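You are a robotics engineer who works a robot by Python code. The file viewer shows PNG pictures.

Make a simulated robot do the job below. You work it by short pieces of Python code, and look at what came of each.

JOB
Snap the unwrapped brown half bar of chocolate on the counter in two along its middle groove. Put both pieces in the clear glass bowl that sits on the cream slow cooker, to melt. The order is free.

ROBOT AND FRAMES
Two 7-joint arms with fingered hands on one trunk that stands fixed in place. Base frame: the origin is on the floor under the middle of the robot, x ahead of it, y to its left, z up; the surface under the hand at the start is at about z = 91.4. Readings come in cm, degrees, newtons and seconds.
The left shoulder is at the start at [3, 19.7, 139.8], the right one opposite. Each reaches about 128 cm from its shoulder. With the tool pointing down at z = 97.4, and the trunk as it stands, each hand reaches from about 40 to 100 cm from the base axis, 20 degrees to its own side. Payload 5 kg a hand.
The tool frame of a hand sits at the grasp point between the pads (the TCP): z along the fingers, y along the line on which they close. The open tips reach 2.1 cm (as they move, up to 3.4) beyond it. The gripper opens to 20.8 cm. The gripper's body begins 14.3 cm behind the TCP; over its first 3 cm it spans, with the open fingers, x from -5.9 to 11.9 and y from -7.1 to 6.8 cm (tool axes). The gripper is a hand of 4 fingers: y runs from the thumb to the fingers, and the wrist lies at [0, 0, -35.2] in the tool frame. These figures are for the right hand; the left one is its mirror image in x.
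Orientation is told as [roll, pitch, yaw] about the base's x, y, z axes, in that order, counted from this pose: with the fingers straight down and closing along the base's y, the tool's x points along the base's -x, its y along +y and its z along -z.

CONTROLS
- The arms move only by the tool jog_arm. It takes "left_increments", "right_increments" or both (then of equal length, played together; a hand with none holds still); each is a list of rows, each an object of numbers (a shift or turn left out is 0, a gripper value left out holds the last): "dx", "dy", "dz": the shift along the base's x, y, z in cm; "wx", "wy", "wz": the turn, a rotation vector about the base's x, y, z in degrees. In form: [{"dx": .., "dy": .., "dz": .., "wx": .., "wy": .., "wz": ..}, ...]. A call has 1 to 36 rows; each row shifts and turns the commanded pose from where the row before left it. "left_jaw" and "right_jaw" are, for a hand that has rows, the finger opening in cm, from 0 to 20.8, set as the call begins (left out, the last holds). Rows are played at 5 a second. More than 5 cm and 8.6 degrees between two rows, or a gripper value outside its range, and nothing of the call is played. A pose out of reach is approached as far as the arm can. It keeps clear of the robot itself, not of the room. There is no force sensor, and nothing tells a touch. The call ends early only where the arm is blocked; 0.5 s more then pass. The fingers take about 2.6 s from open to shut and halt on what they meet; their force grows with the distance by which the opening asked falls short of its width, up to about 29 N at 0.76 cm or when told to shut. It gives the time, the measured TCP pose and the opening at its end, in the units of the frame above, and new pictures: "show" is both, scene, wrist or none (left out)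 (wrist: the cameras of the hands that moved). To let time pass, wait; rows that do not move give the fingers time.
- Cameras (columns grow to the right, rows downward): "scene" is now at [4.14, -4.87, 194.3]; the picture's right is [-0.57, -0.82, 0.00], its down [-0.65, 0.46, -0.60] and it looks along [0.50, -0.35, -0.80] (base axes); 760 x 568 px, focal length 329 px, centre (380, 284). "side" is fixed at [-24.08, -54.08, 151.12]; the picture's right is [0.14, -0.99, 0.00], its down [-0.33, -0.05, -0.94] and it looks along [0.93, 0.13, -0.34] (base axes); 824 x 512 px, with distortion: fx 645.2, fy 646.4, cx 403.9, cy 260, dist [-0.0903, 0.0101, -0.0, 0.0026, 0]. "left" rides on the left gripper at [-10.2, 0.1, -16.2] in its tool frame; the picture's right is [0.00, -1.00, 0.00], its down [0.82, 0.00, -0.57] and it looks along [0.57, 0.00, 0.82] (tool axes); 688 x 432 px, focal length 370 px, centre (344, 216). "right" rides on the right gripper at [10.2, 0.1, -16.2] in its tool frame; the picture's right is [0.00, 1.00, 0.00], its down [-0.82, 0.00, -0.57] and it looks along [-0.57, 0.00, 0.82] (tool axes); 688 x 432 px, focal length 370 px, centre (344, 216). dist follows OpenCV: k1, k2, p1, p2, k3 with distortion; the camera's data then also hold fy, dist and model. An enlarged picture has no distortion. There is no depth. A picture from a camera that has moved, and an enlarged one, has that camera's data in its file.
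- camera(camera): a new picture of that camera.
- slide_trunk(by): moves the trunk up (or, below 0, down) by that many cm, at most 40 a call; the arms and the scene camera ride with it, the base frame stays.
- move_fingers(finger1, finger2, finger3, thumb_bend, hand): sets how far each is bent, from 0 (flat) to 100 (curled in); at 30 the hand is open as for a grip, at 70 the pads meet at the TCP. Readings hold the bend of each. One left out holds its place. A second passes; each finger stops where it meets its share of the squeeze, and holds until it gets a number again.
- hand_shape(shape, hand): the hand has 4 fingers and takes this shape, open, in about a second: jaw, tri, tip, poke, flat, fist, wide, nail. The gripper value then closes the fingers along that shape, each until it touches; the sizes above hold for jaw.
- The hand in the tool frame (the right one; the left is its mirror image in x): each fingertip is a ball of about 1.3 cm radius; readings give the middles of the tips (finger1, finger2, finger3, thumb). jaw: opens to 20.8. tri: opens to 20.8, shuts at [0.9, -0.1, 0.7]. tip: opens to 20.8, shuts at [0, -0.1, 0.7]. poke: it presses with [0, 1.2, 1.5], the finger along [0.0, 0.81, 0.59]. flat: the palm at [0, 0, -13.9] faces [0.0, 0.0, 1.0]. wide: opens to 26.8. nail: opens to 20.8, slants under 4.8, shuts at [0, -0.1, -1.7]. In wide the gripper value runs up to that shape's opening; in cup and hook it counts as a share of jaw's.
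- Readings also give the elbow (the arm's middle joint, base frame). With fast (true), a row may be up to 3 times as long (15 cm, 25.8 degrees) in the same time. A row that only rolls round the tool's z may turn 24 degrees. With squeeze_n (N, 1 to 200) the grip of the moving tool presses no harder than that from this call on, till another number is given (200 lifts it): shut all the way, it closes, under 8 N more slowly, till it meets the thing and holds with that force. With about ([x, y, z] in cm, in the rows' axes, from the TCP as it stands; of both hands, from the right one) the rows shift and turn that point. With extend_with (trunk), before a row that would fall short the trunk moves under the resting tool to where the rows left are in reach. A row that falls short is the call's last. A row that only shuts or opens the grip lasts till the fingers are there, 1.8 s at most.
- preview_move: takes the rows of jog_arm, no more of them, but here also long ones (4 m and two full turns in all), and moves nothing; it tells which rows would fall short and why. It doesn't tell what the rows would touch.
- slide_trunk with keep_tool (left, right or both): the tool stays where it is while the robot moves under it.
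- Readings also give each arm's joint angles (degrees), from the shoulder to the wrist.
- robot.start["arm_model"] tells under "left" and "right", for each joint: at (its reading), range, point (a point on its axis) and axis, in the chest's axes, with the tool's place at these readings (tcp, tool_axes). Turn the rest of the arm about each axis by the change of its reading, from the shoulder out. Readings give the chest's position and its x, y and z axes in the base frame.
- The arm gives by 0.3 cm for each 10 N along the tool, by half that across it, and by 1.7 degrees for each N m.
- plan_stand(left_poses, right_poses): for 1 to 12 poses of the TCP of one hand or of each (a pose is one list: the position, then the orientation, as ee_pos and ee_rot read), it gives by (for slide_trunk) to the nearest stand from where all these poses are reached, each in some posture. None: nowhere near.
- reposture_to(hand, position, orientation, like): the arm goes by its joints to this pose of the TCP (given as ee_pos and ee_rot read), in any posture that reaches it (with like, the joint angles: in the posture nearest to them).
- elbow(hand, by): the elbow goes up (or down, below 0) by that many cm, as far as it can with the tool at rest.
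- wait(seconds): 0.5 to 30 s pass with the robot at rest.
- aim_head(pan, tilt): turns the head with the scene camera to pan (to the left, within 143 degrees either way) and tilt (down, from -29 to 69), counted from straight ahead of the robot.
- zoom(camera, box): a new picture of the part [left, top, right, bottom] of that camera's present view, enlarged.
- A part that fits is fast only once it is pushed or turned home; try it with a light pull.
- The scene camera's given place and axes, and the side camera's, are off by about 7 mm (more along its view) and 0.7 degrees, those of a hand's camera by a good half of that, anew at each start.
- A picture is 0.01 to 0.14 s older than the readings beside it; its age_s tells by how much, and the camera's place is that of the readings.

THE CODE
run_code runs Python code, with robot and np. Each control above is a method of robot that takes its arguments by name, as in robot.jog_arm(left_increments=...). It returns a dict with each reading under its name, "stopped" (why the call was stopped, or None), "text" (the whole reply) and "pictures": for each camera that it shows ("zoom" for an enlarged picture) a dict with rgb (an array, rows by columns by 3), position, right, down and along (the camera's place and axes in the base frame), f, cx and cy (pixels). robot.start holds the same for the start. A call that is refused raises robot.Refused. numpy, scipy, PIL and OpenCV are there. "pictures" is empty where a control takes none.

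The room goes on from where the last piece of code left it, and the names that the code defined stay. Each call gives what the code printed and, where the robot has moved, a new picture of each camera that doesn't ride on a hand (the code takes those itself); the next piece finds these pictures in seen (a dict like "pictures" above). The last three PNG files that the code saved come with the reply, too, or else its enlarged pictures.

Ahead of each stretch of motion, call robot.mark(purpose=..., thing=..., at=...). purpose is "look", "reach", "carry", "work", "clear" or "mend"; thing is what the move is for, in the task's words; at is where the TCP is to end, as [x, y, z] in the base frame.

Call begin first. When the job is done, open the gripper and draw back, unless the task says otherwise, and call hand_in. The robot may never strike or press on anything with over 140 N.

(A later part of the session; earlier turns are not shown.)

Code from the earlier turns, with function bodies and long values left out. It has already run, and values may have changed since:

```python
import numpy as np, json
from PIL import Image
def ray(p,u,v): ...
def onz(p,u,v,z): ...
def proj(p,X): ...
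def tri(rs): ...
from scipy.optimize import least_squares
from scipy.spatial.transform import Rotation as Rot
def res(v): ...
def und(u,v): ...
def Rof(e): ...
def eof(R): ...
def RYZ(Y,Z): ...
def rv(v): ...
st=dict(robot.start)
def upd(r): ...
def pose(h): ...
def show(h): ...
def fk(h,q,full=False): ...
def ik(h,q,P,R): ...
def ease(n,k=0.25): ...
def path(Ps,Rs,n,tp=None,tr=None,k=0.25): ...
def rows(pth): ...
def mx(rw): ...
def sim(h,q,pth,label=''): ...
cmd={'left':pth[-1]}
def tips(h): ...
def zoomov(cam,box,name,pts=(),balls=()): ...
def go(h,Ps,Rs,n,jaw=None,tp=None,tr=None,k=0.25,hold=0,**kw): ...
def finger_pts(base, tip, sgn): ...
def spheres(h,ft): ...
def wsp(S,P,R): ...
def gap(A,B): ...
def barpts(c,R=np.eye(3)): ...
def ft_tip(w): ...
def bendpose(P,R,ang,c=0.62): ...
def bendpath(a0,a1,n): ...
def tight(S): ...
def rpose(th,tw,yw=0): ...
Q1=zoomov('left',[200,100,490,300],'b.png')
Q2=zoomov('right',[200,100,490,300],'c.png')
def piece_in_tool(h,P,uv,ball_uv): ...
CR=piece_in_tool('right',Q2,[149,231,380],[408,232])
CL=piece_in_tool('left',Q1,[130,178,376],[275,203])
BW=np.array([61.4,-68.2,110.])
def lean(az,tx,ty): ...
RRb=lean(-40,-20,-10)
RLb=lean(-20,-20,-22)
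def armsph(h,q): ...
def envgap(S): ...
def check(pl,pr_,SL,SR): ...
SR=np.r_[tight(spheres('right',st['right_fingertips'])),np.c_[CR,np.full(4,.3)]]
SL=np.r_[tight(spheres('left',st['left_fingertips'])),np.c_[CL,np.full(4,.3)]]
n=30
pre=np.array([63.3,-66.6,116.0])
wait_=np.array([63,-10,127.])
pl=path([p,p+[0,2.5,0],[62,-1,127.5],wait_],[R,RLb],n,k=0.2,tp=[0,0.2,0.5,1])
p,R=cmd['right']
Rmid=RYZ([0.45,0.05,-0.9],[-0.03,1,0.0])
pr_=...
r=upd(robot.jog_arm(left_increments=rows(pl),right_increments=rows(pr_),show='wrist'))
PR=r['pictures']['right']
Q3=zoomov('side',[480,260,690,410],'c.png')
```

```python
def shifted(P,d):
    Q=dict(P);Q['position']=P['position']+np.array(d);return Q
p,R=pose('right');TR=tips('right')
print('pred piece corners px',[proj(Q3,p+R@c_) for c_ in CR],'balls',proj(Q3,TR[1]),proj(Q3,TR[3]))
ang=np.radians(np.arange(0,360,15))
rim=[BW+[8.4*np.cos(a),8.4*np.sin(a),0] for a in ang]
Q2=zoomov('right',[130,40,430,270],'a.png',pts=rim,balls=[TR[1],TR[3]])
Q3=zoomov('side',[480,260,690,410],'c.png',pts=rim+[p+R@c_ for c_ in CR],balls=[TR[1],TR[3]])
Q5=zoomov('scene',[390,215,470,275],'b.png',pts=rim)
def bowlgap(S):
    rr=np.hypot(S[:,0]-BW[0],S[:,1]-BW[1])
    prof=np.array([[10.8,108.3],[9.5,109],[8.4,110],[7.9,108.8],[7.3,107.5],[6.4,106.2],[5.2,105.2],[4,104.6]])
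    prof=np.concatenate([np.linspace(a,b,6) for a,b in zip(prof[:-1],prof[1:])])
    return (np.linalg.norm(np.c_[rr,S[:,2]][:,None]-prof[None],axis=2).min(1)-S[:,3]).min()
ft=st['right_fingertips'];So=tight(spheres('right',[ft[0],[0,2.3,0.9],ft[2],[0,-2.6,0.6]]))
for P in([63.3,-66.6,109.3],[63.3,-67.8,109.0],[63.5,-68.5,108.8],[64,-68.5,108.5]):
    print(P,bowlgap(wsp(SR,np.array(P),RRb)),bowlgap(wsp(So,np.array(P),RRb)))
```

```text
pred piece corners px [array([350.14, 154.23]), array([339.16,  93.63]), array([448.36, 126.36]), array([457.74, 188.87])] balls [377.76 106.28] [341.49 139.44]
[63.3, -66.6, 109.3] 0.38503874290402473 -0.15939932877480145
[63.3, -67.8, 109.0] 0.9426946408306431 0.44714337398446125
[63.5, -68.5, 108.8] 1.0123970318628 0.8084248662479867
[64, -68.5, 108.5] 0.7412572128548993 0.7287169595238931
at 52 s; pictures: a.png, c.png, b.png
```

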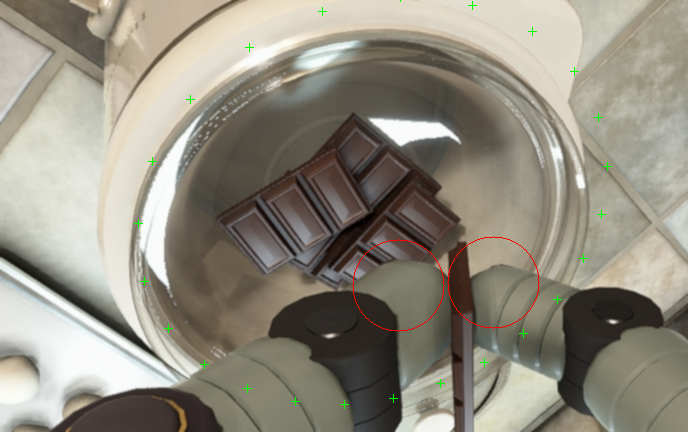

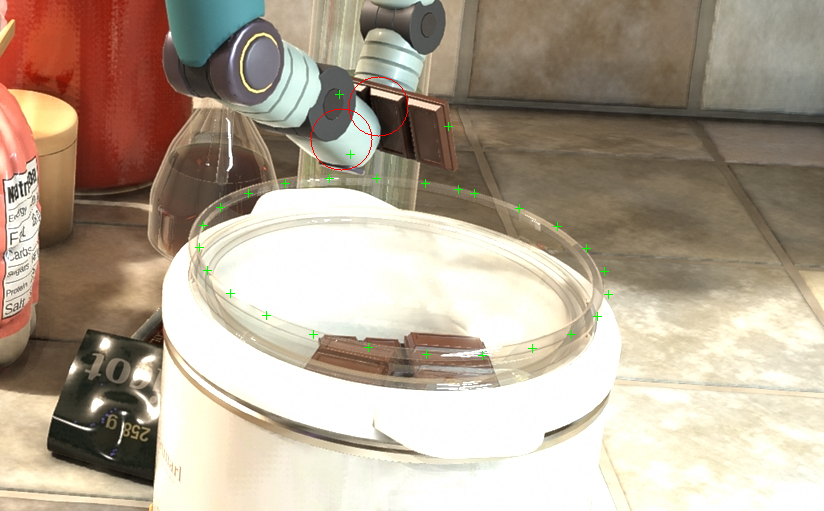

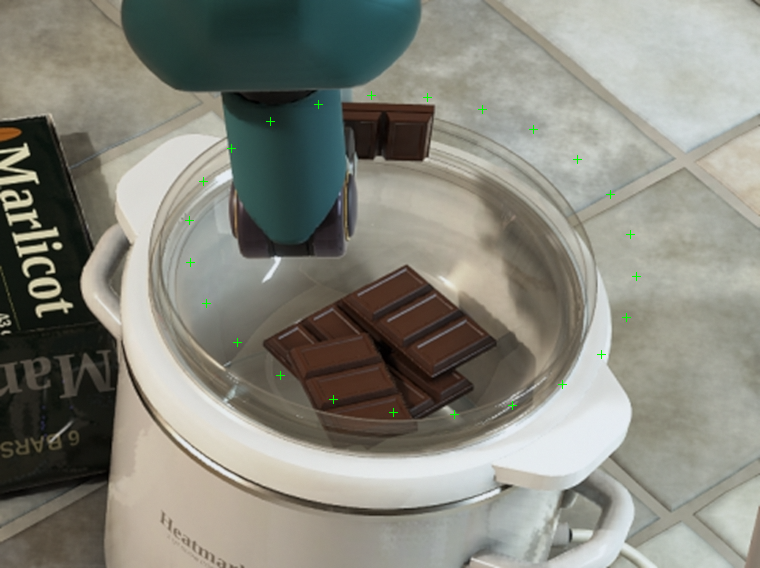

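```python
BW=np.array([61.2,-68.0,110.])
CR=CR+[0,0,-0.75]
SR=np.r_[tight(spheres('right',st['right_fingertips'])),np.c_[CR,np.full(4,.3)]]
RRc=lean(-40,-16,-9)
for P in([63.0,-68.0,108.2],[63.2,-68.2,108.0],[63.4,-68.4,108.2]):
    print(P,bowlgap(wsp(SR,np.array(P),RRc)),bowlgap(wsp(So,np.array(P),RRc)),(CR@RRc.T+P).round(1).tolist())
robot.mark(purpose='carry',thing='first piece of chocolate, into the glass bowl',at=[63.1,-68.0,108.2])
r=go('right',[[63.2,-68.0,112],[63.1,-68.2,108.1]],[RRc],9)
Q2=zoomov('right',[130,90,470,340],'a.png')
Q3=zoomov('side',[480,260,690,410],'c.png')
Q5=zoomov('scene',[390,215,470,275],'b.png')
```

```text
[63.0, -68.0, 108.2] 1.0830570897300933 0.6720008753492195 [[63.9, -67.5, 106.1], [63.3, -66.9, 109.3], [59.9, -70.9, 109.3], [60.5, -71.5, 106.2]]
[63.2, -68.2, 108.0] 1.026528751125761 0.7221539956133842 [[64.1, -67.7, 105.9], [63.5, -67.1, 109.1], [60.1, -71.1, 109.1], [60.7, -71.7, 106.0]]
[63.4, -68.4, 108.2] 1.1231752870887732 0.8705112851214656 [[64.3, -67.9, 106.1], [63.7, -67.3, 109.3], [60.3, -71.3, 109.3], [60.9, -71.9, 106.2]]
max step (np.float64(1.19), np.float64(0.59))
right ee_pos [63.05, -68.0, 108.28]
right ee_rot [16.0, -8.9, -132.6]
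right grip_width 17.16
right shape fingers
right bend [0.0, 71.0, 1.0, 69.0]
right fingertips [[3.66, 16.4, -2.03], [0.01, 0.93, 0.68], [-3.7, 16.33, -1.96], [0.0, -1.75, 0.56]]
right joint angles [35.5, 30.9, 5.0, 97.3, -54.5, 37.6, 48.9]
right elbow [26.13, -48.2, 170.73]
stopped None t 55.4 chest [0.5, -0.21, 139.67]
at 55 s; pictures: scene, side, a.png, c.png, b.png
```

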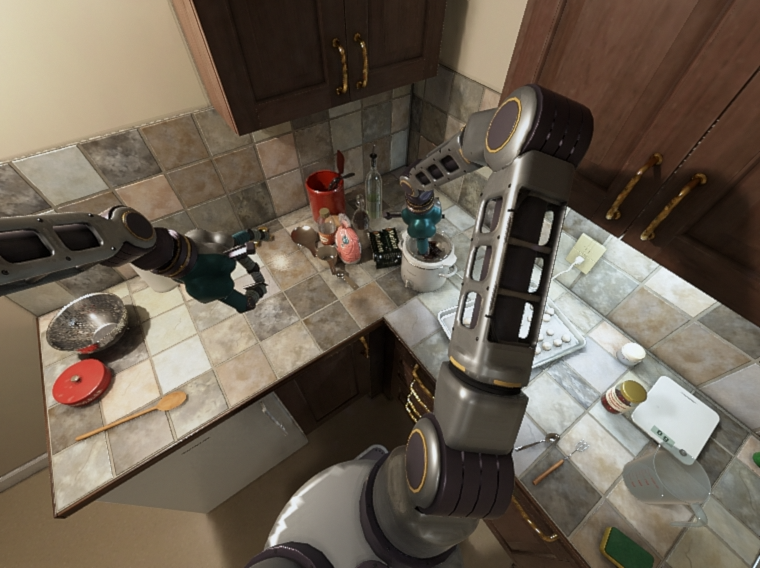

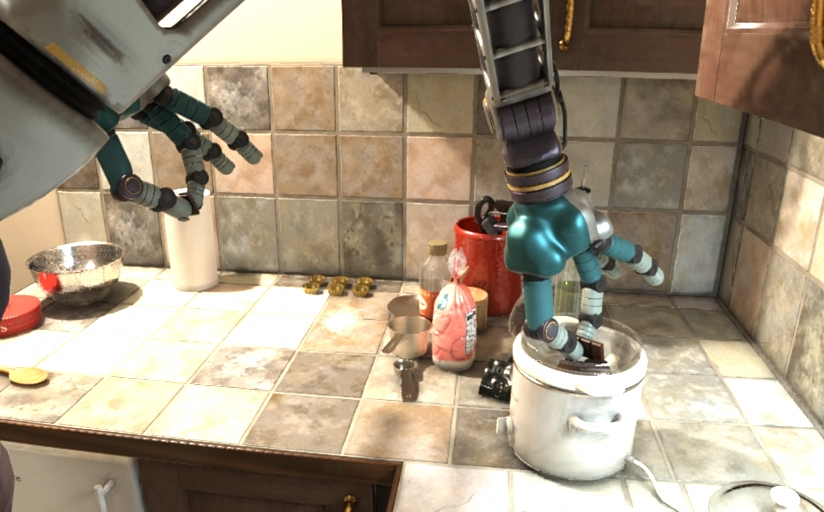

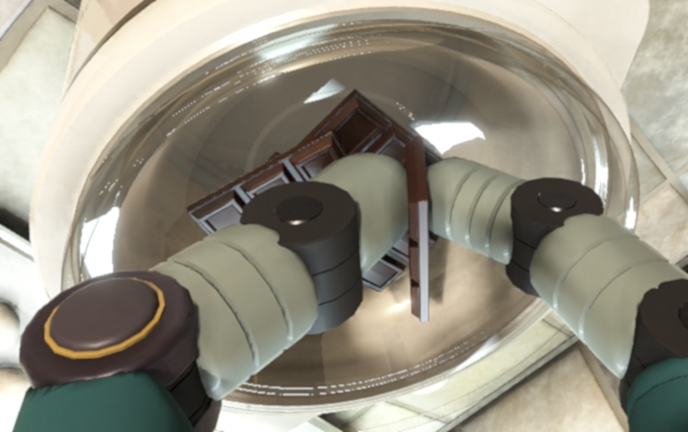

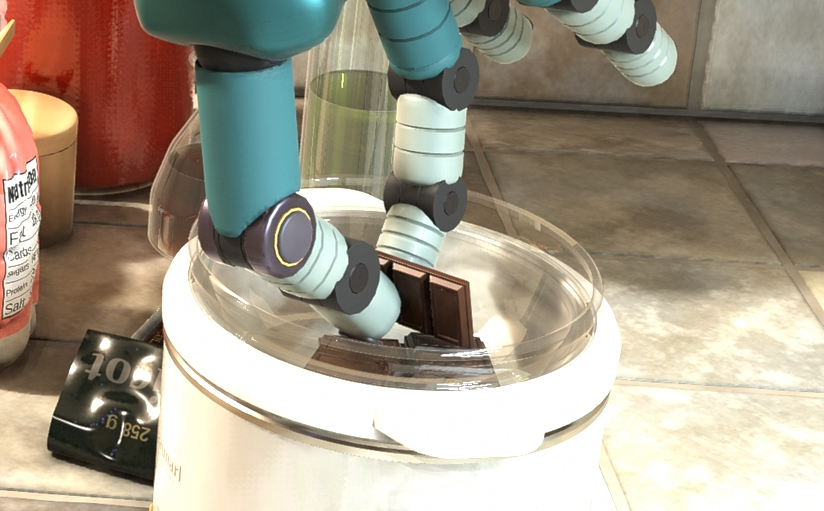

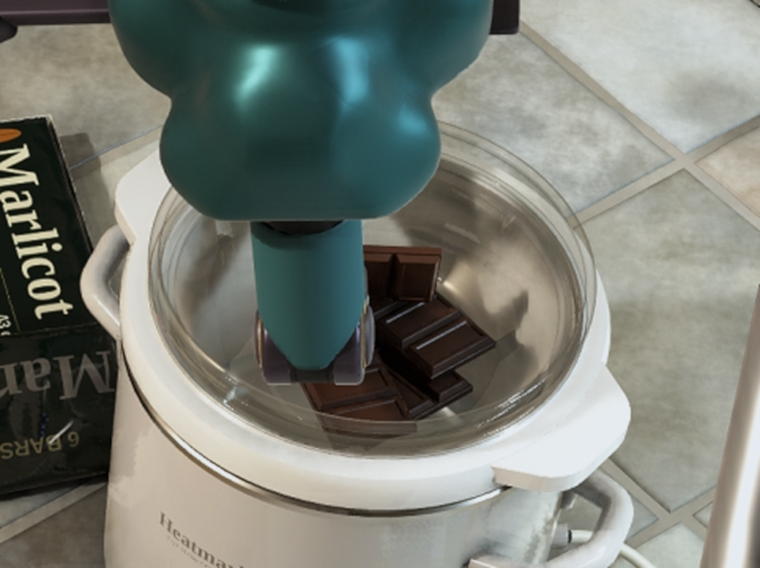

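```python
robot.mark(purpose='clear',thing='first piece of chocolate',at=[63.1,-68.0,108.2])
r=upd(robot.move_fingers(finger2=65,thumb_bend=66,hand='right'));show('right')
Q2=zoomov('right',[130,90,470,340],'a.png')
Q3=zoomov('side',[480,260,690,410],'c.png')
```

```text
right ee_pos [63.02, -68.03, 108.3]
right ee_rot [16.0, -8.9, -132.6]
right grip_width 17.51
right shape fingers
right bend [0.0, 65.0, 1.0, 69.0]
right fingertips [[3.66, 16.4, -2.03], [-0.03, 2.45, 0.85], [-3.7, 16.33, -1.96], [0.04, -2.06, 0.75]]
right joint angles [35.5, 30.8, 5.0, 97.3, -54.5, 37.6, 48.9]
right elbow [26.13, -48.2, 170.73]
stopped None t 56.7 chest [0.51, -0.23, 139.67]
at 57 s; pictures: scene, side, a.png, c.png
```

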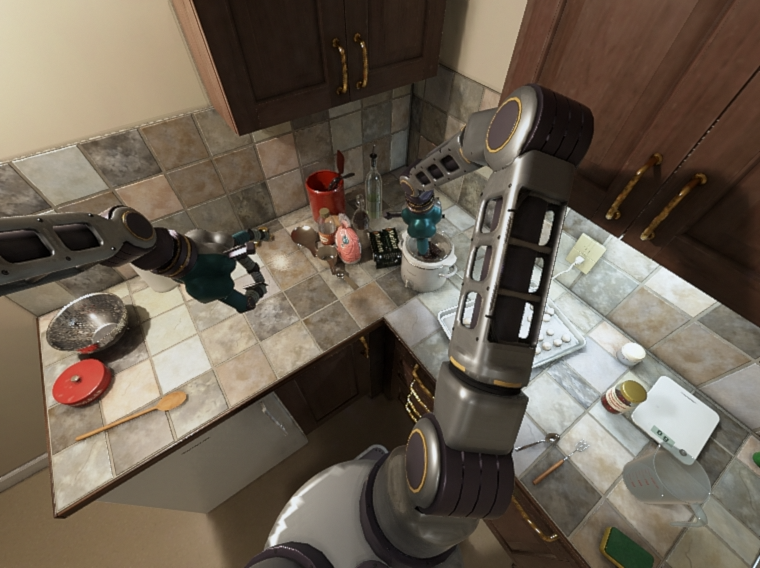

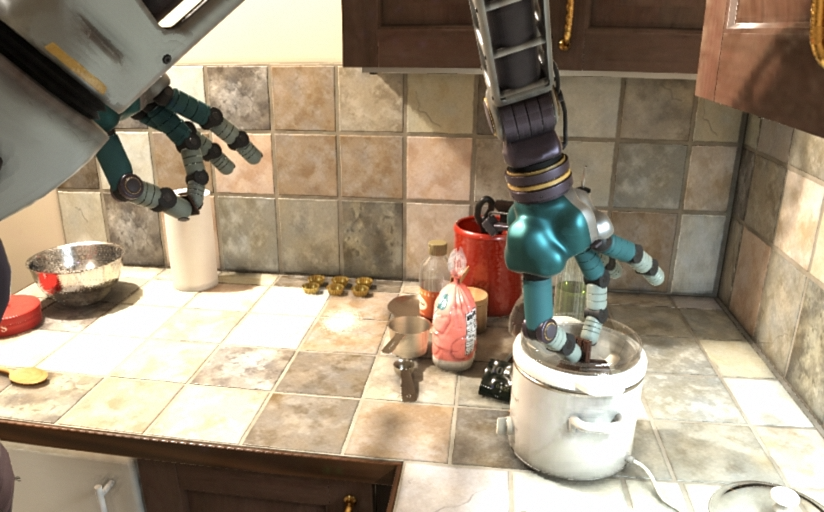

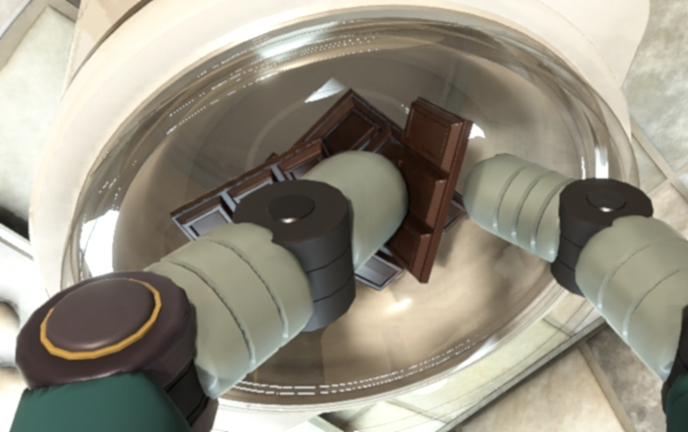

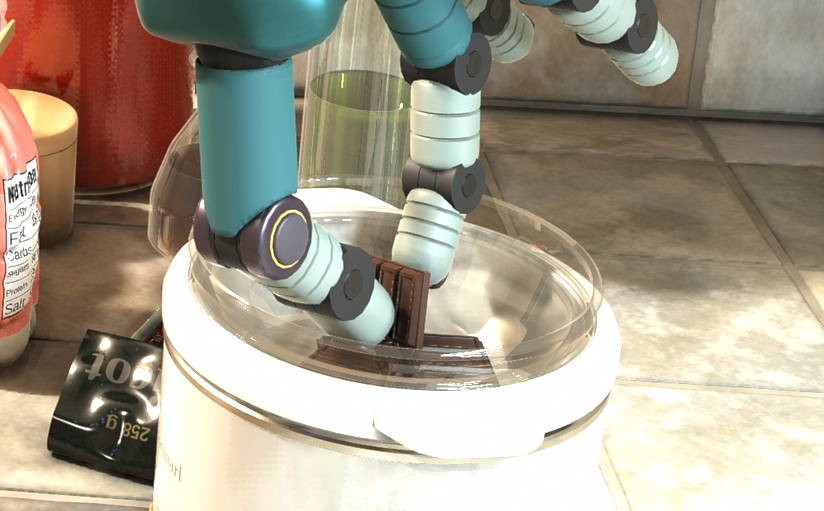

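```python
robot.mark(purpose='clear',thing='first piece of chocolate',at=[62.6,-67.6,116.5])
r=go('right',[[63.1,-68.2,111.5],[62.4,-67.6,116.5]],[RRc],8)
Q2=zoomov('right',[130,40,430,270],'a.png')
Q3=zoomov('side',[480,260,690,410],'c.png')
Q5=zoomov('scene',[390,215,470,275],'b.png')
```

```text
max step (np.float64(1.39), np.float64(0.0))
right ee_pos [62.31, -67.43, 116.65]
right ee_rot [16.1, -8.9, -132.5]
right grip_width 18.06
right shape fingers
right bend [0.0, 65.0, 1.0, 66.0]
right fingertips [[3.66, 16.4, -2.03], [-0.08, 2.63, 0.92], [-3.7, 16.33, -1.96], [-0.01, -2.57, 0.64]]
right joint angles [35.0, 24.0, 7.2, 97.3, -48.9, 43.7, 43.1]
right elbow [22.62, -46.18, 174.71]
stopped None t 59.1 chest [0.5, -0.22, 139.67]
at 59 s; pictures: scene, side, a.png, c.png, b.png
```

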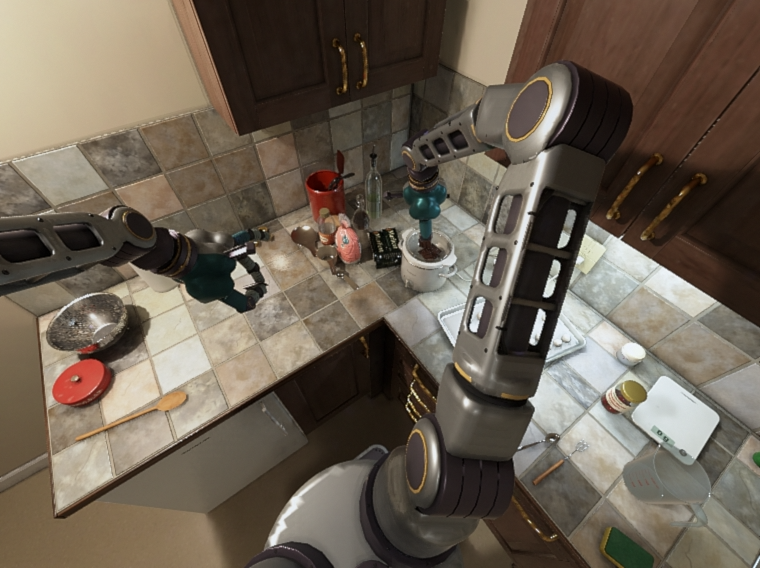

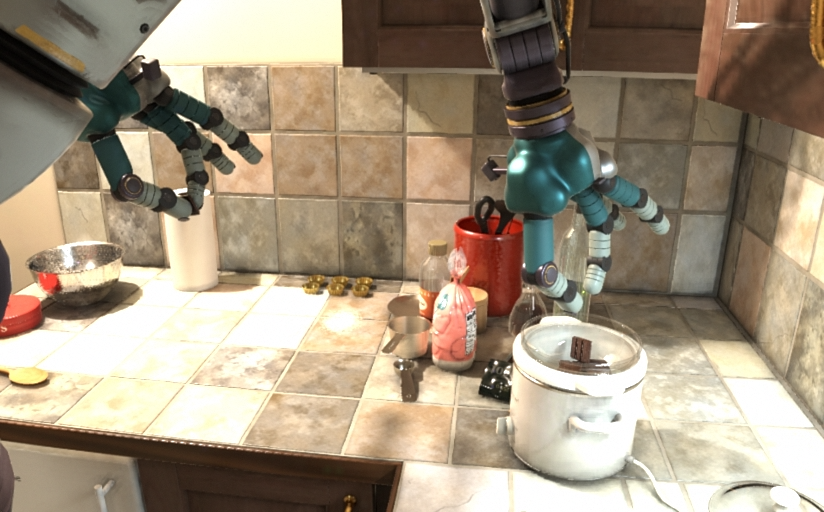

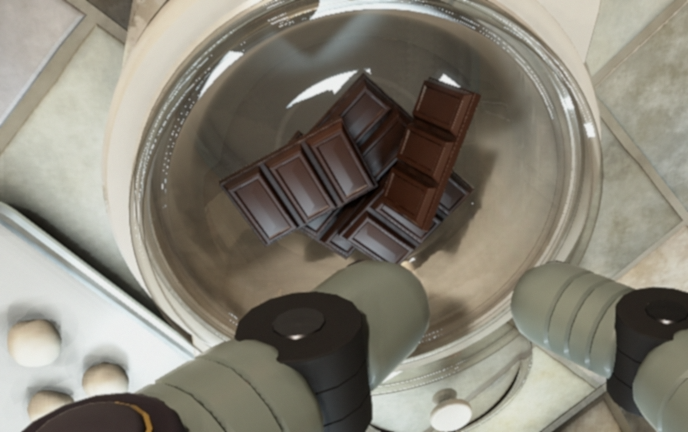

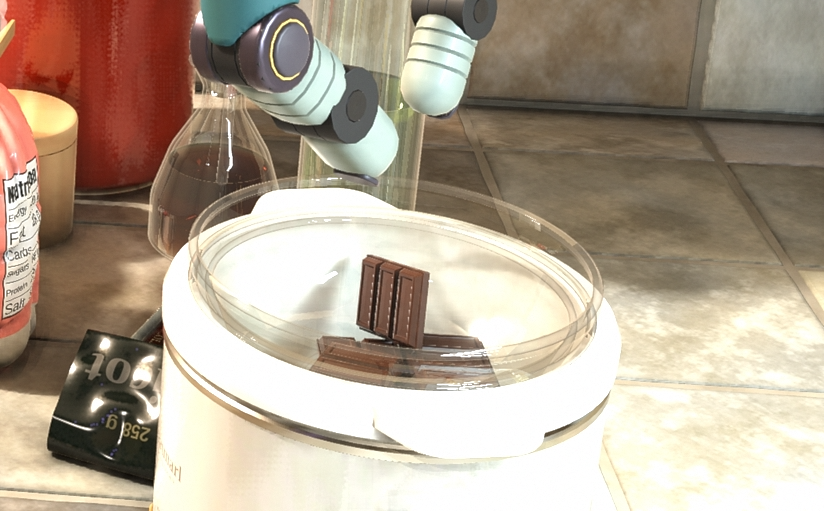

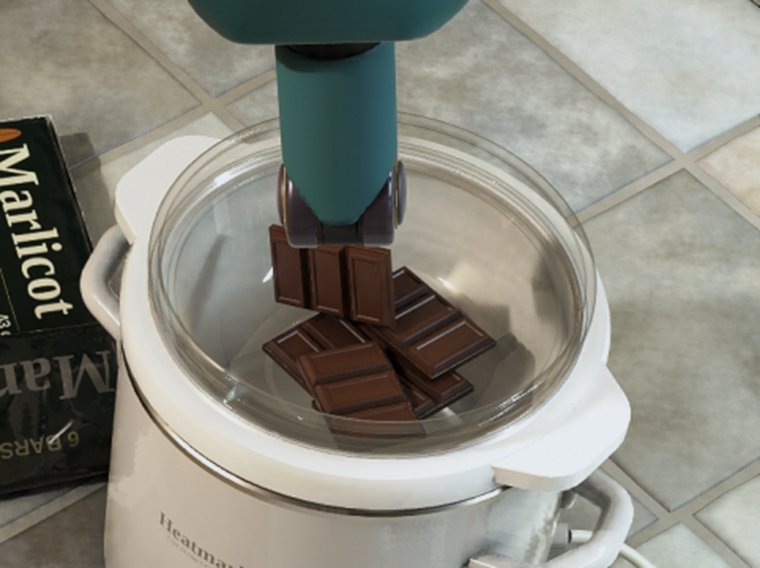

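```python
# align the fixed cameras on the bowl rim
def rimfit(P,pts,z=110):
    X=np.array([onz(P,*u,z) for u in pts]);f=least_squares(lambda v:np.hypot(X[:,0]-v[0],X[:,1]-v[1])-v[2],[61,-68,8.4]);return f.x
c5=rimfit(Q5,[(150,255),(185,170),(270,118),(440,120),(540,178),(597,290),(560,380),(480,420),(300,400),(200,335)])
c3=rimfit(Q3,[(189,245),(230,195),(300,178),(450,183),(550,222),(604,290),(560,335),(450,352),(300,327)])
c2=rimfit(Q2,[(130,190),(160,85),(230,25),(520,25),(585,95),(603,170),(580,250),(175,305)])
print(c5,c3,c2)
A5=shifted(Q5,[BW[0]-c5[0],BW[1]-c5[1],0]);A3=shifted(Q3,[BW[0]-c3[0],BW[1]-c3[1],0]);A2=shifted(Q2,[BW[0]-c2[0],BW[1]-c2[1],0])
for nm,a,b,c_ in[('far top',(270,226),(366,256),(477,95)),('near top',(388,248),(426,272),(427,229)),('far bot',(275,302),(358,325),(414,110)),('near bot',(392,326),(417,347),(380,208))]:
    print(nm,tri([ray(A5,*a),ray(A3,*b),ray(A2,*c_)]))
for nm,a,c_ in[('tilted far-left',(299,359),(341,120)),('tilted far-right',(376,342),(375,186)),('tilted near-right',(424,432),(268,245)),('low far-left',(263,345),(364,70)),('right pc far-right',(405,267),(473,189))]:
    print(nm,tri([ray(A5,*a),ray(A2,*c_)]))
```

```text
[ 61.7  -66.85   8.28] [ 61.69 -68.03   8.47] [ 60.41 -68.49   8.25]
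far top (array([ 66.52, -67.76, 107.53]), [np.float64(0.25904063793554044), np.float64(0.23271187872332136), np.float64(0.4014486183744519)])
near top (array([ 61.89, -69.57, 109.15]), [np.float64(0.240299226483912), np.float64(0.17889325290358551), np.float64(0.3242312740258938)])
far bot (array([ 64.46, -67.27, 105.28]), [np.float64(0.7673312924719771), np.float64(0.3608909447959839), np.float64(0.7755265959450379)])
near bot (array([ 60.5 , -69.21, 106.25]), [np.float64(0.356561706599514), np.float64(0.17340822576129028), np.float64(0.36706903816155273)])
tilted far-left (array([ 61.98, -65.79, 105.42]), [np.float64(0.3202811516266677), np.float64(0.32028115162666654)])
tilted far-right (array([ 60.83, -68.65, 105.69]), [np.float64(0.3358314890612718), np.float64(0.33583148906123556)])
tilted near-right (array([ 56.07, -66.98, 105.96]), [np.float64(0.3646129901976127), np.float64(0.3646129901976328)])
low far-left (array([ 63.82, -65.5 , 104.68]), [np.float64(0.2335728380447599), np.float64(0.23357283804476553)])
right pc far-right (array([ 63.4 , -72.25, 105.51]), [np.float64(0.26660591195921585), np.float64(0.26660591195920713)])
at 59 s; pictures: none, as the robot has not moved
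```

```python
def quad(a,b,c_,d,n=8,m=6):
    a,b,c_,d=map(np.array,(a,b,c_,d))
    return np.array([(1-u)*(1-v)*a+u*(1-v)*b+u*v*c_+(1-u)*v*d for u in np.linspace(0,1,n) for v in np.linspace(0,1,m)])
stand=quad((60.6,-69.2,106.0),(65.3,-67.3,104.6),(66.5,-67.8,107.6),(61.9,-69.6,109.15))
pile=np.r_[quad((62,-65.7,105.6),(60.9,-68.7,105.8),(56.0,-67,106.1),(57.1,-63.9,106.0)),quad((63.8,-65.3,104.8),(63.8,-72.3,105.5),(58.3,-73,105.5),(58.3,-65.3,104.8),10,8)]
handles=np.array([[BW[0]+r_*np.cos(np.radians(a+da)),BW[1]+r_*np.sin(np.radians(a+da)),z] for a in(12,192) for da in range(-24,25,6) for r_,z in((11,109.3),(12.5,109.3),(14,104))])
CL2=CL+[0,0,0.0];pcs=quad(*CL2,7,5)
ftl=st['left_fingertips']
def withnails(ft):
    S=tight(spheres('left',ft));f=np.array(ft[1]);t=np.array(ft[3])
    ex=[[x,f[1]-0.3,f[2]+1.35,0.3] for x in(-.5,.5)]+[[x,t[1]-0.7,t[2]+1.7,0.3] for x in(-.8,.8)]
    ex+=[[S[i,0]+x,S[i,1],S[i,2],1.3] for i in(49,54) for x in(-.9,.9)]
    return np.r_[S,ex]
Sc=withnails(ftl);So=withnails([ftl[0],[0,2.4,0.9],ftl[2],[0,-2.6,0.6]])
prof=np.array([[10.8,108.3],[9.5,109],[8.4,110],[7.9,108.5],[7.2,106.8],[6.2,105.2],[4.8,104.2],[0,104.0]])
prof=np.concatenate([np.linspace(a,b,10) for a,b in zip(prof[:-1],prof[1:])])
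def bg(S):
    rr=np.hypot(S[:,0]-BW[0],S[:,1]-BW[1]);return (np.linalg.norm(np.c_[rr,S[:,2]][:,None]-prof[None],axis=2).min(1)-S[:,3]).min()
def pg(S,X): return (np.linalg.norm(S[:,None,:3]-X[None],axis=2).min(1)-S[:,3]).min()
def ev(v):
    P=np.array(v[:3]);R=lean(*v[3:]);H=np.r_[wsp(Sc,P,R),wsp(So,P,R)];H=H[H[:,2]<116]
    Pc=np.c_[pcs@R.T+P,np.full(len(pcs),0.25)]
    w=P-35.2*R[:,2]
    return dict(bowl=bg(H),stand=pg(H,stand)-0.3,pile=pg(H,pile),hand=pg(H,handles),pstand=pg(Pc,stand)-0.3,pb=min(bg(Pc),pg(Pc,pile)),cz=Pc[:,2].mean(),reach=np.linalg.norm(w-[3,19.7,139.8]),rad=np.hypot(*(Pc[:,:2].mean(0)-BW[:2])))
def cost(v):
    e=ev(v);return e['cz']+30*sum(max(0,m-e[k]) for k,m in(('bowl',.9),('stand',.7),('pile',.8),('hand',1.5),('pstand',.5),('pb',.5)))+2*max(0,e['reach']-89)+3*max(0,e['rad']-4)
from scipy.optimize import differential_evolution
for azr in((-60,-10),(-10,45),(-120,-60)):
    f=differential_evolution(cost,[(57,67),(-73,-62),(107,112),azr,(-32,0),(-38,25)],seed=1,maxiter=60,popsize=14,tol=1e-4,polish=False)
    print(f.x,round(f.fun,2),{k:round(float(x),2) for k,x in ev(f.x).items()})
```

```text
[ 63.33 -65.54 110.25 -10.33 -10.96 -37.59] 109.21 {'bowl': 0.92, 'stand': 0.72, 'pile': 1.4, 'hand': 1.6, 'pstand': 0.74, 'pb': 0.95, 'cz': 109.21, 'reach': 86.44, 'rad': 3.98}
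[ 60.97 -66.1  109.48  27.42  -4.26 -37.98] 108.42 {'bowl': 0.91, 'stand': 0.88, 'pile': 0.8, 'hand': 1.73, 'pstand': 0.55, 'pb': 0.55, 'cz': 108.42, 'reach': 81.84, 'rad': 2.64}
[ 58.03 -70.55 110.18 -97.62 -26.96  12.3 ] 110.06 {'bowl': 0.99, 'stand': 0.81, 'pile': 0.8, 'hand': 4.55, 'pstand': 1.17, 'pb': 1.94, 'cz': 110.06, 'reach': 88.96, 'rad': 3.27}
at 59 s; pictures: none, as the robot has not moved
```

```python
f=differential_evolution(cost,[(59,65),(-68,-63),(107,112),(5,40),(-15,0),(-33,-22)],seed=2,maxiter=80,popsize=14,tol=1e-5,polish=False)
vL=f.x;print(vL,round(f.fun,2),{k:round(float(x),2) for k,x in ev(vL).items()})
RLc=lean(*vL[3:]);PLc=vL[:3];preL=PLc+[-0.3,0.6,7.0]
n=26
p,R=cmd['right'];park=np.array([24,-58,126.])
pr_=path([p,[57,-66,122],[40,-62,126],park],[R,R],19,k=0.25);pr_=pr_+[pr_[-1]]*(n-19)
p,R=cmd['left']
pl=path([p,[63,-30,126.5],[61.5,-58,121.5],preL],[R,RLc],n,k=0.3)
def ftR(w):
    y=w/2+1.2;z=2.15-1.35*((y-6.5)/5.2)**2
    return [[3.7,16.3,-1.9],[0,y,z],[-3.7,16.3,-1.9],[0,-y-0.3,z-0.25]]
SRo=tight(spheres('right',ftR(20.8)))
print('cooker gap opening',[round(float(envgap(wsp(tight(spheres('right',ftR(min(20.8,2.5+8*0.2*(i+1.5))))),*pr_[i]))['cooker']),1) for i in range(14)])
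check(pl,pr_,np.r_[Sc,np.c_[CL,np.full(4,.3)]],SRo)
rwl=rows(pl+[(PLc,RLc)]);rwr=rows(pr_+[pr_[-1]])
print(robot.preview_move(left_increments=rwl,right_increments=rwr)['text'])
```

```text
[ 60.39 -65.94 109.48  39.73  -5.06 -32.35] 108.51 {'bowl': 0.92, 'stand': 0.86, 'pile': 0.81, 'hand': 1.56, 'pstand': 1.06, 'pb': 0.57, 'cz': 108.51, 'reach': 84.75, 'rad': 3.05}
cooker gap opening [2.4, 2.3, 2.7, 3.8, 5.3, 6.6, 7.9, 10.1, 12.9, 16.0, 16.9, 17.1, 17.3, 17.8]
hands [22.4 22.4 22.4 22.4 22.4 22.4 22.4 22.4 21.8 18.6 16.2 14.8 14.5 13.5
 13.2 13.8 14.9 13.2 11.   8.9  7.2  5.5  4.2  3.3  2.8  2.5  2.3]
left {'cooker': 2.6, 'bag': 13.1, 'cup': 20.7, 'oil': 28.1, 'cab': 9.2, 'counter': 21.2}
right {'cooker': 1.1, 'bag': 21.5, 'cup': 30.7, 'oil': 21.2, 'cab': 7.1, 'counter': 19.7}
ql [-72.  78. -29.  59.  14.  33.  92.] 9.342768864547703e-05 [ 20. -20. 161.] qr [ 43. -23.  -4. 142. -39.  34.  21.] 8.805586162179782e-05 [ -8. -26. 186.] (np.float64(3.14), np.float64(3.19)) (np.float64(3.02), np.float64(0.0))
every row is in reach
left fingertips at the last pose, as now bent (base frame): [[71.9, -60.6, 112.1], [61.5, -65.3, 109.0], [68.3, -55.5, 108.1], [59.4, -66.9, 109.0]]
right fingertips at the last pose, as now bent (base frame): [[38.3, -64.7, 132.0], [25.9, -59.7, 126.0], [33.2, -70.0, 133.0], [22.1, -56.4, 124.8]]
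at 59 s; pictures: scene, side
```

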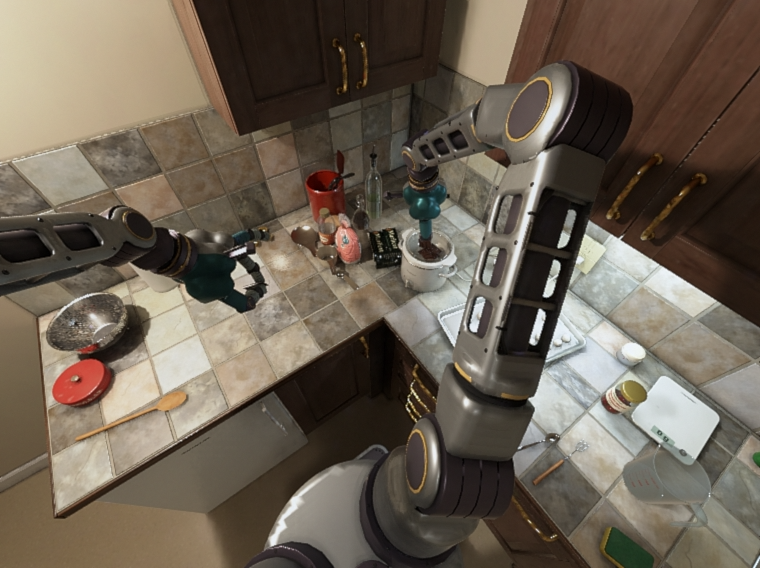

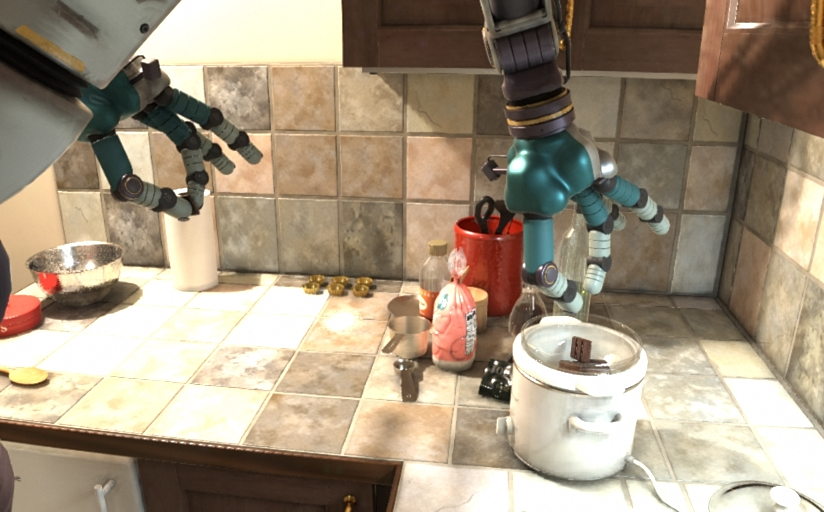

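```python
n=28
p,R=cmd['left']
pl=path([p,[63,-30,126.5],[61.5,-58,121.5],preL],[R,RLc],n,k=0.3)
opts={}
for park in ([14,-66,120.],[10,-68,118.],[18,-68,116.]):
    p,R=cmd['right'];park=np.array(park)
    pr_=path([p,[57,-66.5,122],[38,-65,124],park],[R,R],21,k=0.25);pr_=pr_+[pr_[-1]]*(n-21)
    print(park);check(pl+[(PLc,RLc)],pr_+[pr_[-1]],np.r_[Sc,np.c_[CL,np.full(4,.3)]],SRo);opts[tuple(park)]=pr_
ps=seen['scene']
for nm,u,z in(('jar',(625,397),99),('scale',(675,420),94),('jug',(667,480),105),('cup',(630,353),96),('tray',(520,325),93),('whisk',(560,450),93)):print(nm,onz(ps,*u,z))
```

```text
[ 14. -66. 120.]
hands [22.4 22.4 22.4 22.4 22.4 22.4 22.4 22.4 22.4 22.4 21.4 20.7 20.9 21.1
 20.4 19.4 17.9 16.1 14.1 12.  10.   8.1  6.3  4.8  3.8  3.2  2.7  2.5
  2.3  1.6]
left {'cooker': -1.6, 'bag': 13.1, 'cup': 16.2, 'oil': 27.7, 'cab': 9.2, 'counter': 14.2}
right {'cooker': 1.1, 'bag': 21.5, 'cup': 30.7, 'oil': 21.2, 'cab': 7.0, 'counter': 19.7}
ql [-71.  83. -28.  58.  15.  29.  92.] 1.1998193144764684e-06 [ 21. -22. 157.] qr [ 48. -17. -23. 141. -34.  20.  -4.] 2.6865350941001545e-06 [ -5. -30. 186.] (np.float64(7.03), np.float64(2.96)) (np.float64(3.36), np.float64(0.0))
[ 10. -68. 118.]
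hands [22.4 22.4 22.4 22.4 22.4 22.4 22.4 22.4 22.4 22.4 22.3 22.  21.6 21.1
 20.4 19.3 17.9 16.2 14.5 12.5 10.6  8.6  6.7  5.2  4.2  3.5  3.   2.7
  2.5  1.7]
left {'cooker': -1.6, 'bag': 13.1, 'cup': 16.2, 'oil': 27.7, 'cab': 9.2, 'counter': 14.2}
right {'cooker': 1.1, 'bag': 21.5, 'cup': 30.7, 'oil': 21.2, 'cab': 6.9, 'counter': 19.7}
ql [-71.  83. -28.  58.  15.  29.  92.] 1.1998193144764684e-06 [ 21. -22. 157.] qr [ 44. -15. -34. 140. -29.  16. -16.] 6.501975089982498e-06 [ -5. -32. 186.] (np.float64(7.03), np.float64(2.96)) (np.float64(3.65), np.float64(0.0))
[ 18. -68. 116.]
hands [22.4 22.4 22.4 22.4 22.4 22.4 22.4 22.4 22.4 22.4 21.  20.  19.8 20.2
 19.9 19.6 18.3 16.5 14.5 12.4 10.2  8.   6.   4.4  3.2  2.5  2.1  1.8
  1.7  0.9]
left {'cooker': -1.6, 'bag': 13.1, 'cup': 16.2, 'oil': 27.7, 'cab': 9.2, 'counter': 14.2}
right {'cooker': 1.1, 'bag': 21.5, 'cup': 30.7, 'oil': 21.2, 'cab': 7.0, 'counter': 19.2}
ql [-71.  83. -28.  58.  15.  29.  92.] 1.1998193144764684e-06 [ 21. -22. 157.] qr [ 52.  -8. -18. 139. -37.  14.   3.] 1.2445351519874785e-05 [  1. -35. 185.] (np.float64(7.03), np.float64(2.96)) (np.float64(3.2), np.float64(0.0))
jar [-10.66 -80.94  99.  ]
scale [-23.55 -90.58  94.  ]
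jug [-26.27 -65.94 105.  ]
cup [ -4.1  -98.03  96.  ]
tray [ 23.9  -79.19  93.  ]
whisk [ -9.44 -56.9   93.  ]
at 59 s; pictures: none, as the robot has not moved
```

```python
def cost2(v):
    w=np.array(v[:3])-35.2*lean(*v[3:])[:,2];return cost(v)-0.06*w[0]
for azr in((0,15),(15,30)):
    f=differential_evolution(cost2,[(59,65),(-68,-63),(107,112),azr,(-15,3),(-38,-22)],seed=2,maxiter=70,popsize=14,tol=1e-5,polish=False)
    v=f.x;print(v,{k:round(float(x),2) for k,x in ev(v).items()},np.array(v[:3])-35.2*lean(*v[3:])[:,2])
    Rr=lean(*v[3:]);pre_=v[:3]+[-0.3,0.6,7.0];p,R=cmd['left']
    pl=path([p,[64,-30,126.5],[62,-58,121.5],pre_],[R,Rr],n,k=0.3);pr_=opts[(14,-66,120)]
    check(pl+[(v[:3],Rr)],pr_+[pr_[-1]],np.r_[Sc,np.c_[CL,np.full(4,.3)]],SRo);opts[azr]=(v,pl)
```

```text
[ 62.9  -65.56 109.8    0.62 -11.99 -32.13] {'bowl': 0.92, 'stand': 0.71, 'pile': 0.82, 'hand': 1.53, 'pstand': 0.67, 'pb': 0.89, 'cz': 108.84, 'reach': 85.44, 'rad': 3.76} [ 56.5  -46.91 138.96]
hands [22.4 22.4 22.4 22.4 22.4 22.4 22.4 22.4 22.4 22.4 22.4 21.7 21.7 21.8
 21.5 21.  20.4 19.8 19.  18.2 17.1 16.  15.1 14.3 13.6 13.1 12.7 12.5
 12.4 11.8]
left {'cooker': -1.6, 'bag': 12.0, 'cup': 18.7, 'oil': 23.2, 'cab': 10.5, 'counter': 14.6}
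right {'cooker': 1.1, 'bag': 21.5, 'cup': 30.7, 'oil': 21.2, 'cab': 7.0, 'counter': 19.7}
ql [-50.  79.  -2.  56.   4.  29.  42.] 1.3228646180875606e-06 [ 34. -13. 157.] qr [ 48. -17. -23. 141. -34.  20.  -4.] 2.6865350941001545e-06 [ -5. -30. 186.] (np.float64(7.03), np.float64(1.08)) (np.float64(3.36), np.float64(0.0))
[ 61.16 -65.73 109.45  23.35  -3.9  -36.92] {'bowl': 0.92, 'stand': 1.09, 'pile': 0.82, 'hand': 1.54, 'pstand': 0.86, 'pb': 0.72, 'cz': 108.41, 'reach': 82.28, 'rad': 3.01} [ 51.02 -47.07 137.53]
hands [22.4 22.4 22.4 22.4 22.4 22.4 22.4 22.4 22.4 22.4 22.4 22.1 22.  21.7
 21.3 20.7 20.1 19.2 18.2 17.  15.7 14.3 13.1 12.  11.2 10.5 10.   9.8
  9.6  8.9]
left {'cooker': -1.6, 'bag': 11.1, 'cup': 15.8, 'oil': 25.1, 'cab': 11.4, 'counter': 14.0}
right {'cooker': 1.1, 'bag': 21.5, 'cup': 30.7, 'oil': 21.2, 'cab': 7.0, 'counter': 19.7}
ql [-59.  77. -12.  65.  14.  18.  64.] 7.340416959262958e-07 [ 29. -16. 160.] qr [ 48. -17. -23. 141. -34.  20.  -4.] 2.6865350941001545e-06 [ -5. -30. 186.] (np.float64(7.03), np.float64(2.24)) (np.float64(3.36), np.float64(0.0))
at 59 s; pictures: none, as the robot has not moved
```

```python
vL,pl=opts[(15,30)];pr_=opts[(14,-66,120)]
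RLc=lean(*vL[3:]);PLc=vL[:3]
t=robot.preview_move(left_increments=rows(pl+[(PLc,RLc)]),right_increments=rows(pr_+[pr_[-1]]))['text'];print(t)
assert t.startswith('every row')
robot.mark(purpose='carry',thing='second piece of chocolate, to the glass bowl',at=[float(x) for x in PLc])
r=upd(robot.jog_arm(left_increments=rows(pl),right_increments=rows(pr_),right_jaw=20.8));cmd['left']=pl[-1];cmd['right']=pr_[-1];show('left');show('right')
rim=[BW+[8.4*np.cos(a),8.4*np.sin(a),0] for a in ang]
TL=tips('left');p,R=pose('left')
Q1=zoomov('left',[140,0,560,290],'a.png',pts=rim+list(stand[[0,5,42,47]]),balls=[TL[1],TL[3]])
Q5=zoomov('scene',[380,205,480,280],'b.png')
```

```text
every row is in reach
left fingertips at the last pose, as now bent (base frame): [[73.7, -63.8, 112.1], [62.4, -65.5, 109.0], [71.7, -58.2, 107.6], [59.9, -66.4, 109.0]]
right fingertips at the last pose, as now bent (base frame): [[28.3, -72.7, 125.9], [15.9, -67.7, 119.9], [23.3, -78.0, 127.0], [12.1, -64.4, 118.8]]
left ee_pos [60.83, -64.92, 116.53]
left ee_rot [5.0, -36.9, -69.8]
left grip_width 0.34
left shape tip
left bend [25.0, 71.0, 25.0, 69.0]
left fingertips [[-3.74, 12.42, 0.69], [0.03, 1.25, 0.69], [3.73, 12.5, 0.59], [0.03, -1.53, 0.5]]
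left joint angles [-60.4, 70.5, -13.2, 68.5, 14.2, 21.3, 64.7]
left elbow [26.81, -13.73, 164.51]
stopped None t 65.9 chest [0.23, -0.4, 139.52]
right ee_pos [13.87, -65.83, 120.05]
right ee_rot [16.0, -8.9, -132.6]
right grip_width 20.58
right shape tip
right bend [0.0, 30.0, 0.0, 31.0]
right fingertips [[3.66, 16.4, -2.03], [-0.04, 11.69, 0.81], [-3.73, 16.48, -1.91], [-0.09, -11.9, 0.47]]
right joint angles [48.4, -18.5, -22.6, 141.6, -35.1, 20.8, -3.0]
right elbow [-5.47, -28.83, 186.13]
stopped None t 65.9 chest [0.23, -0.4, 139.52]
at 66 s; pictures: scene, side, a.png, b.png
```

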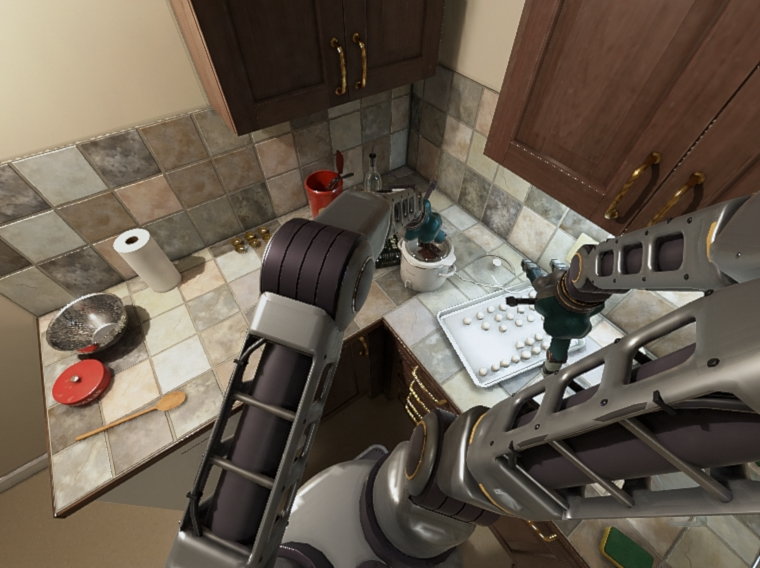

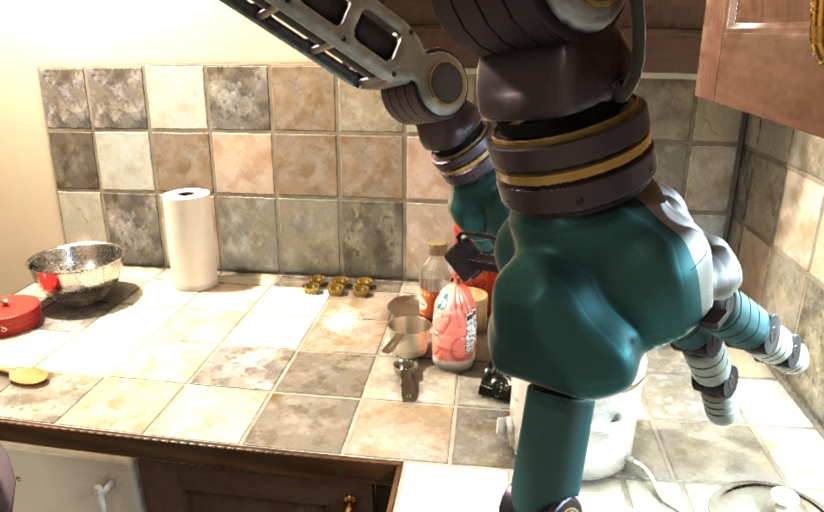

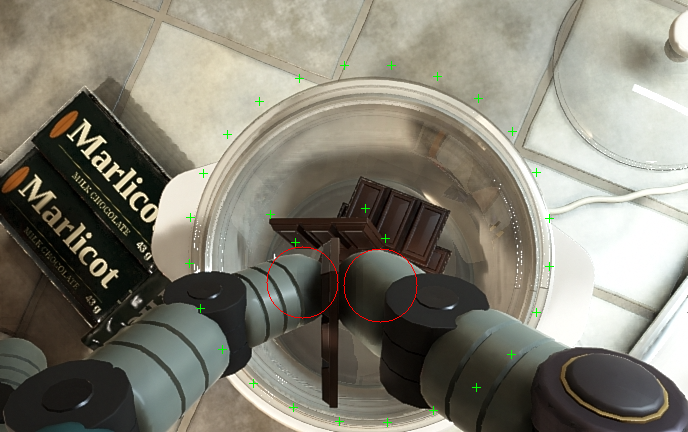

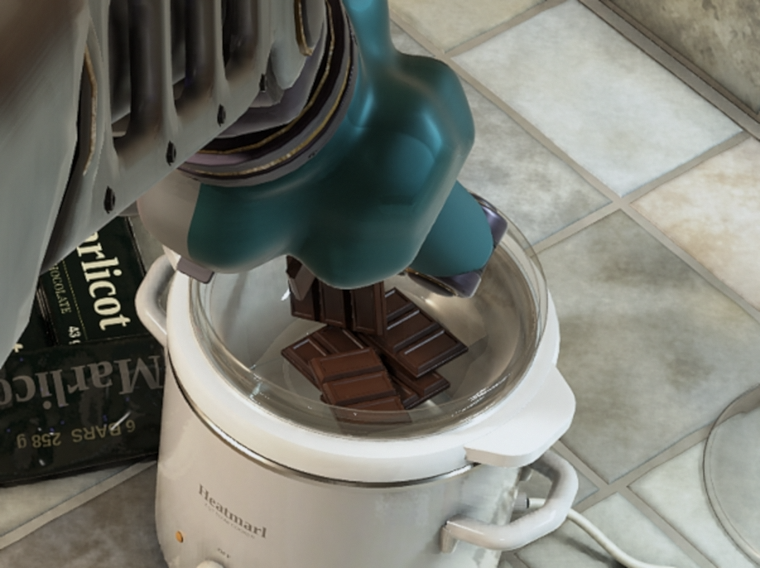

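```python
tgt=PLc+[-0.15,-0.2,-0.05]
r=go('left',[tgt+[0,0.1,3.0],tgt],[RLc],9)
TL=tips('left')
Q1=zoomov('left',[120,40,580,380],'a.png')
Q5=zoomov('scene',[380,205,480,280],'b.png')
```

```text
max step (np.float64(1.03), np.float64(0.0))
left ee_pos [61.0, -65.84, 109.33]
left ee_rot [5.0, -36.9, -69.7]
left grip_width 0.33
left shape tip
left bend [25.0, 70.0, 25.0, 69.0]
left fingertips [[-3.74, 12.42, 0.69], [0.03, 1.25, 0.69], [3.73, 12.5, 0.59], [0.03, -1.53, 0.5]]
left joint angles [-58.9, 76.2, -11.8, 66.8, 14.6, 17.2, 63.7]
left elbow [28.43, -15.19, 160.36]
stopped None t 68.0 chest [0.24, -0.41, 139.52]
at 68 s; pictures: scene, side, a.png, b.png
```

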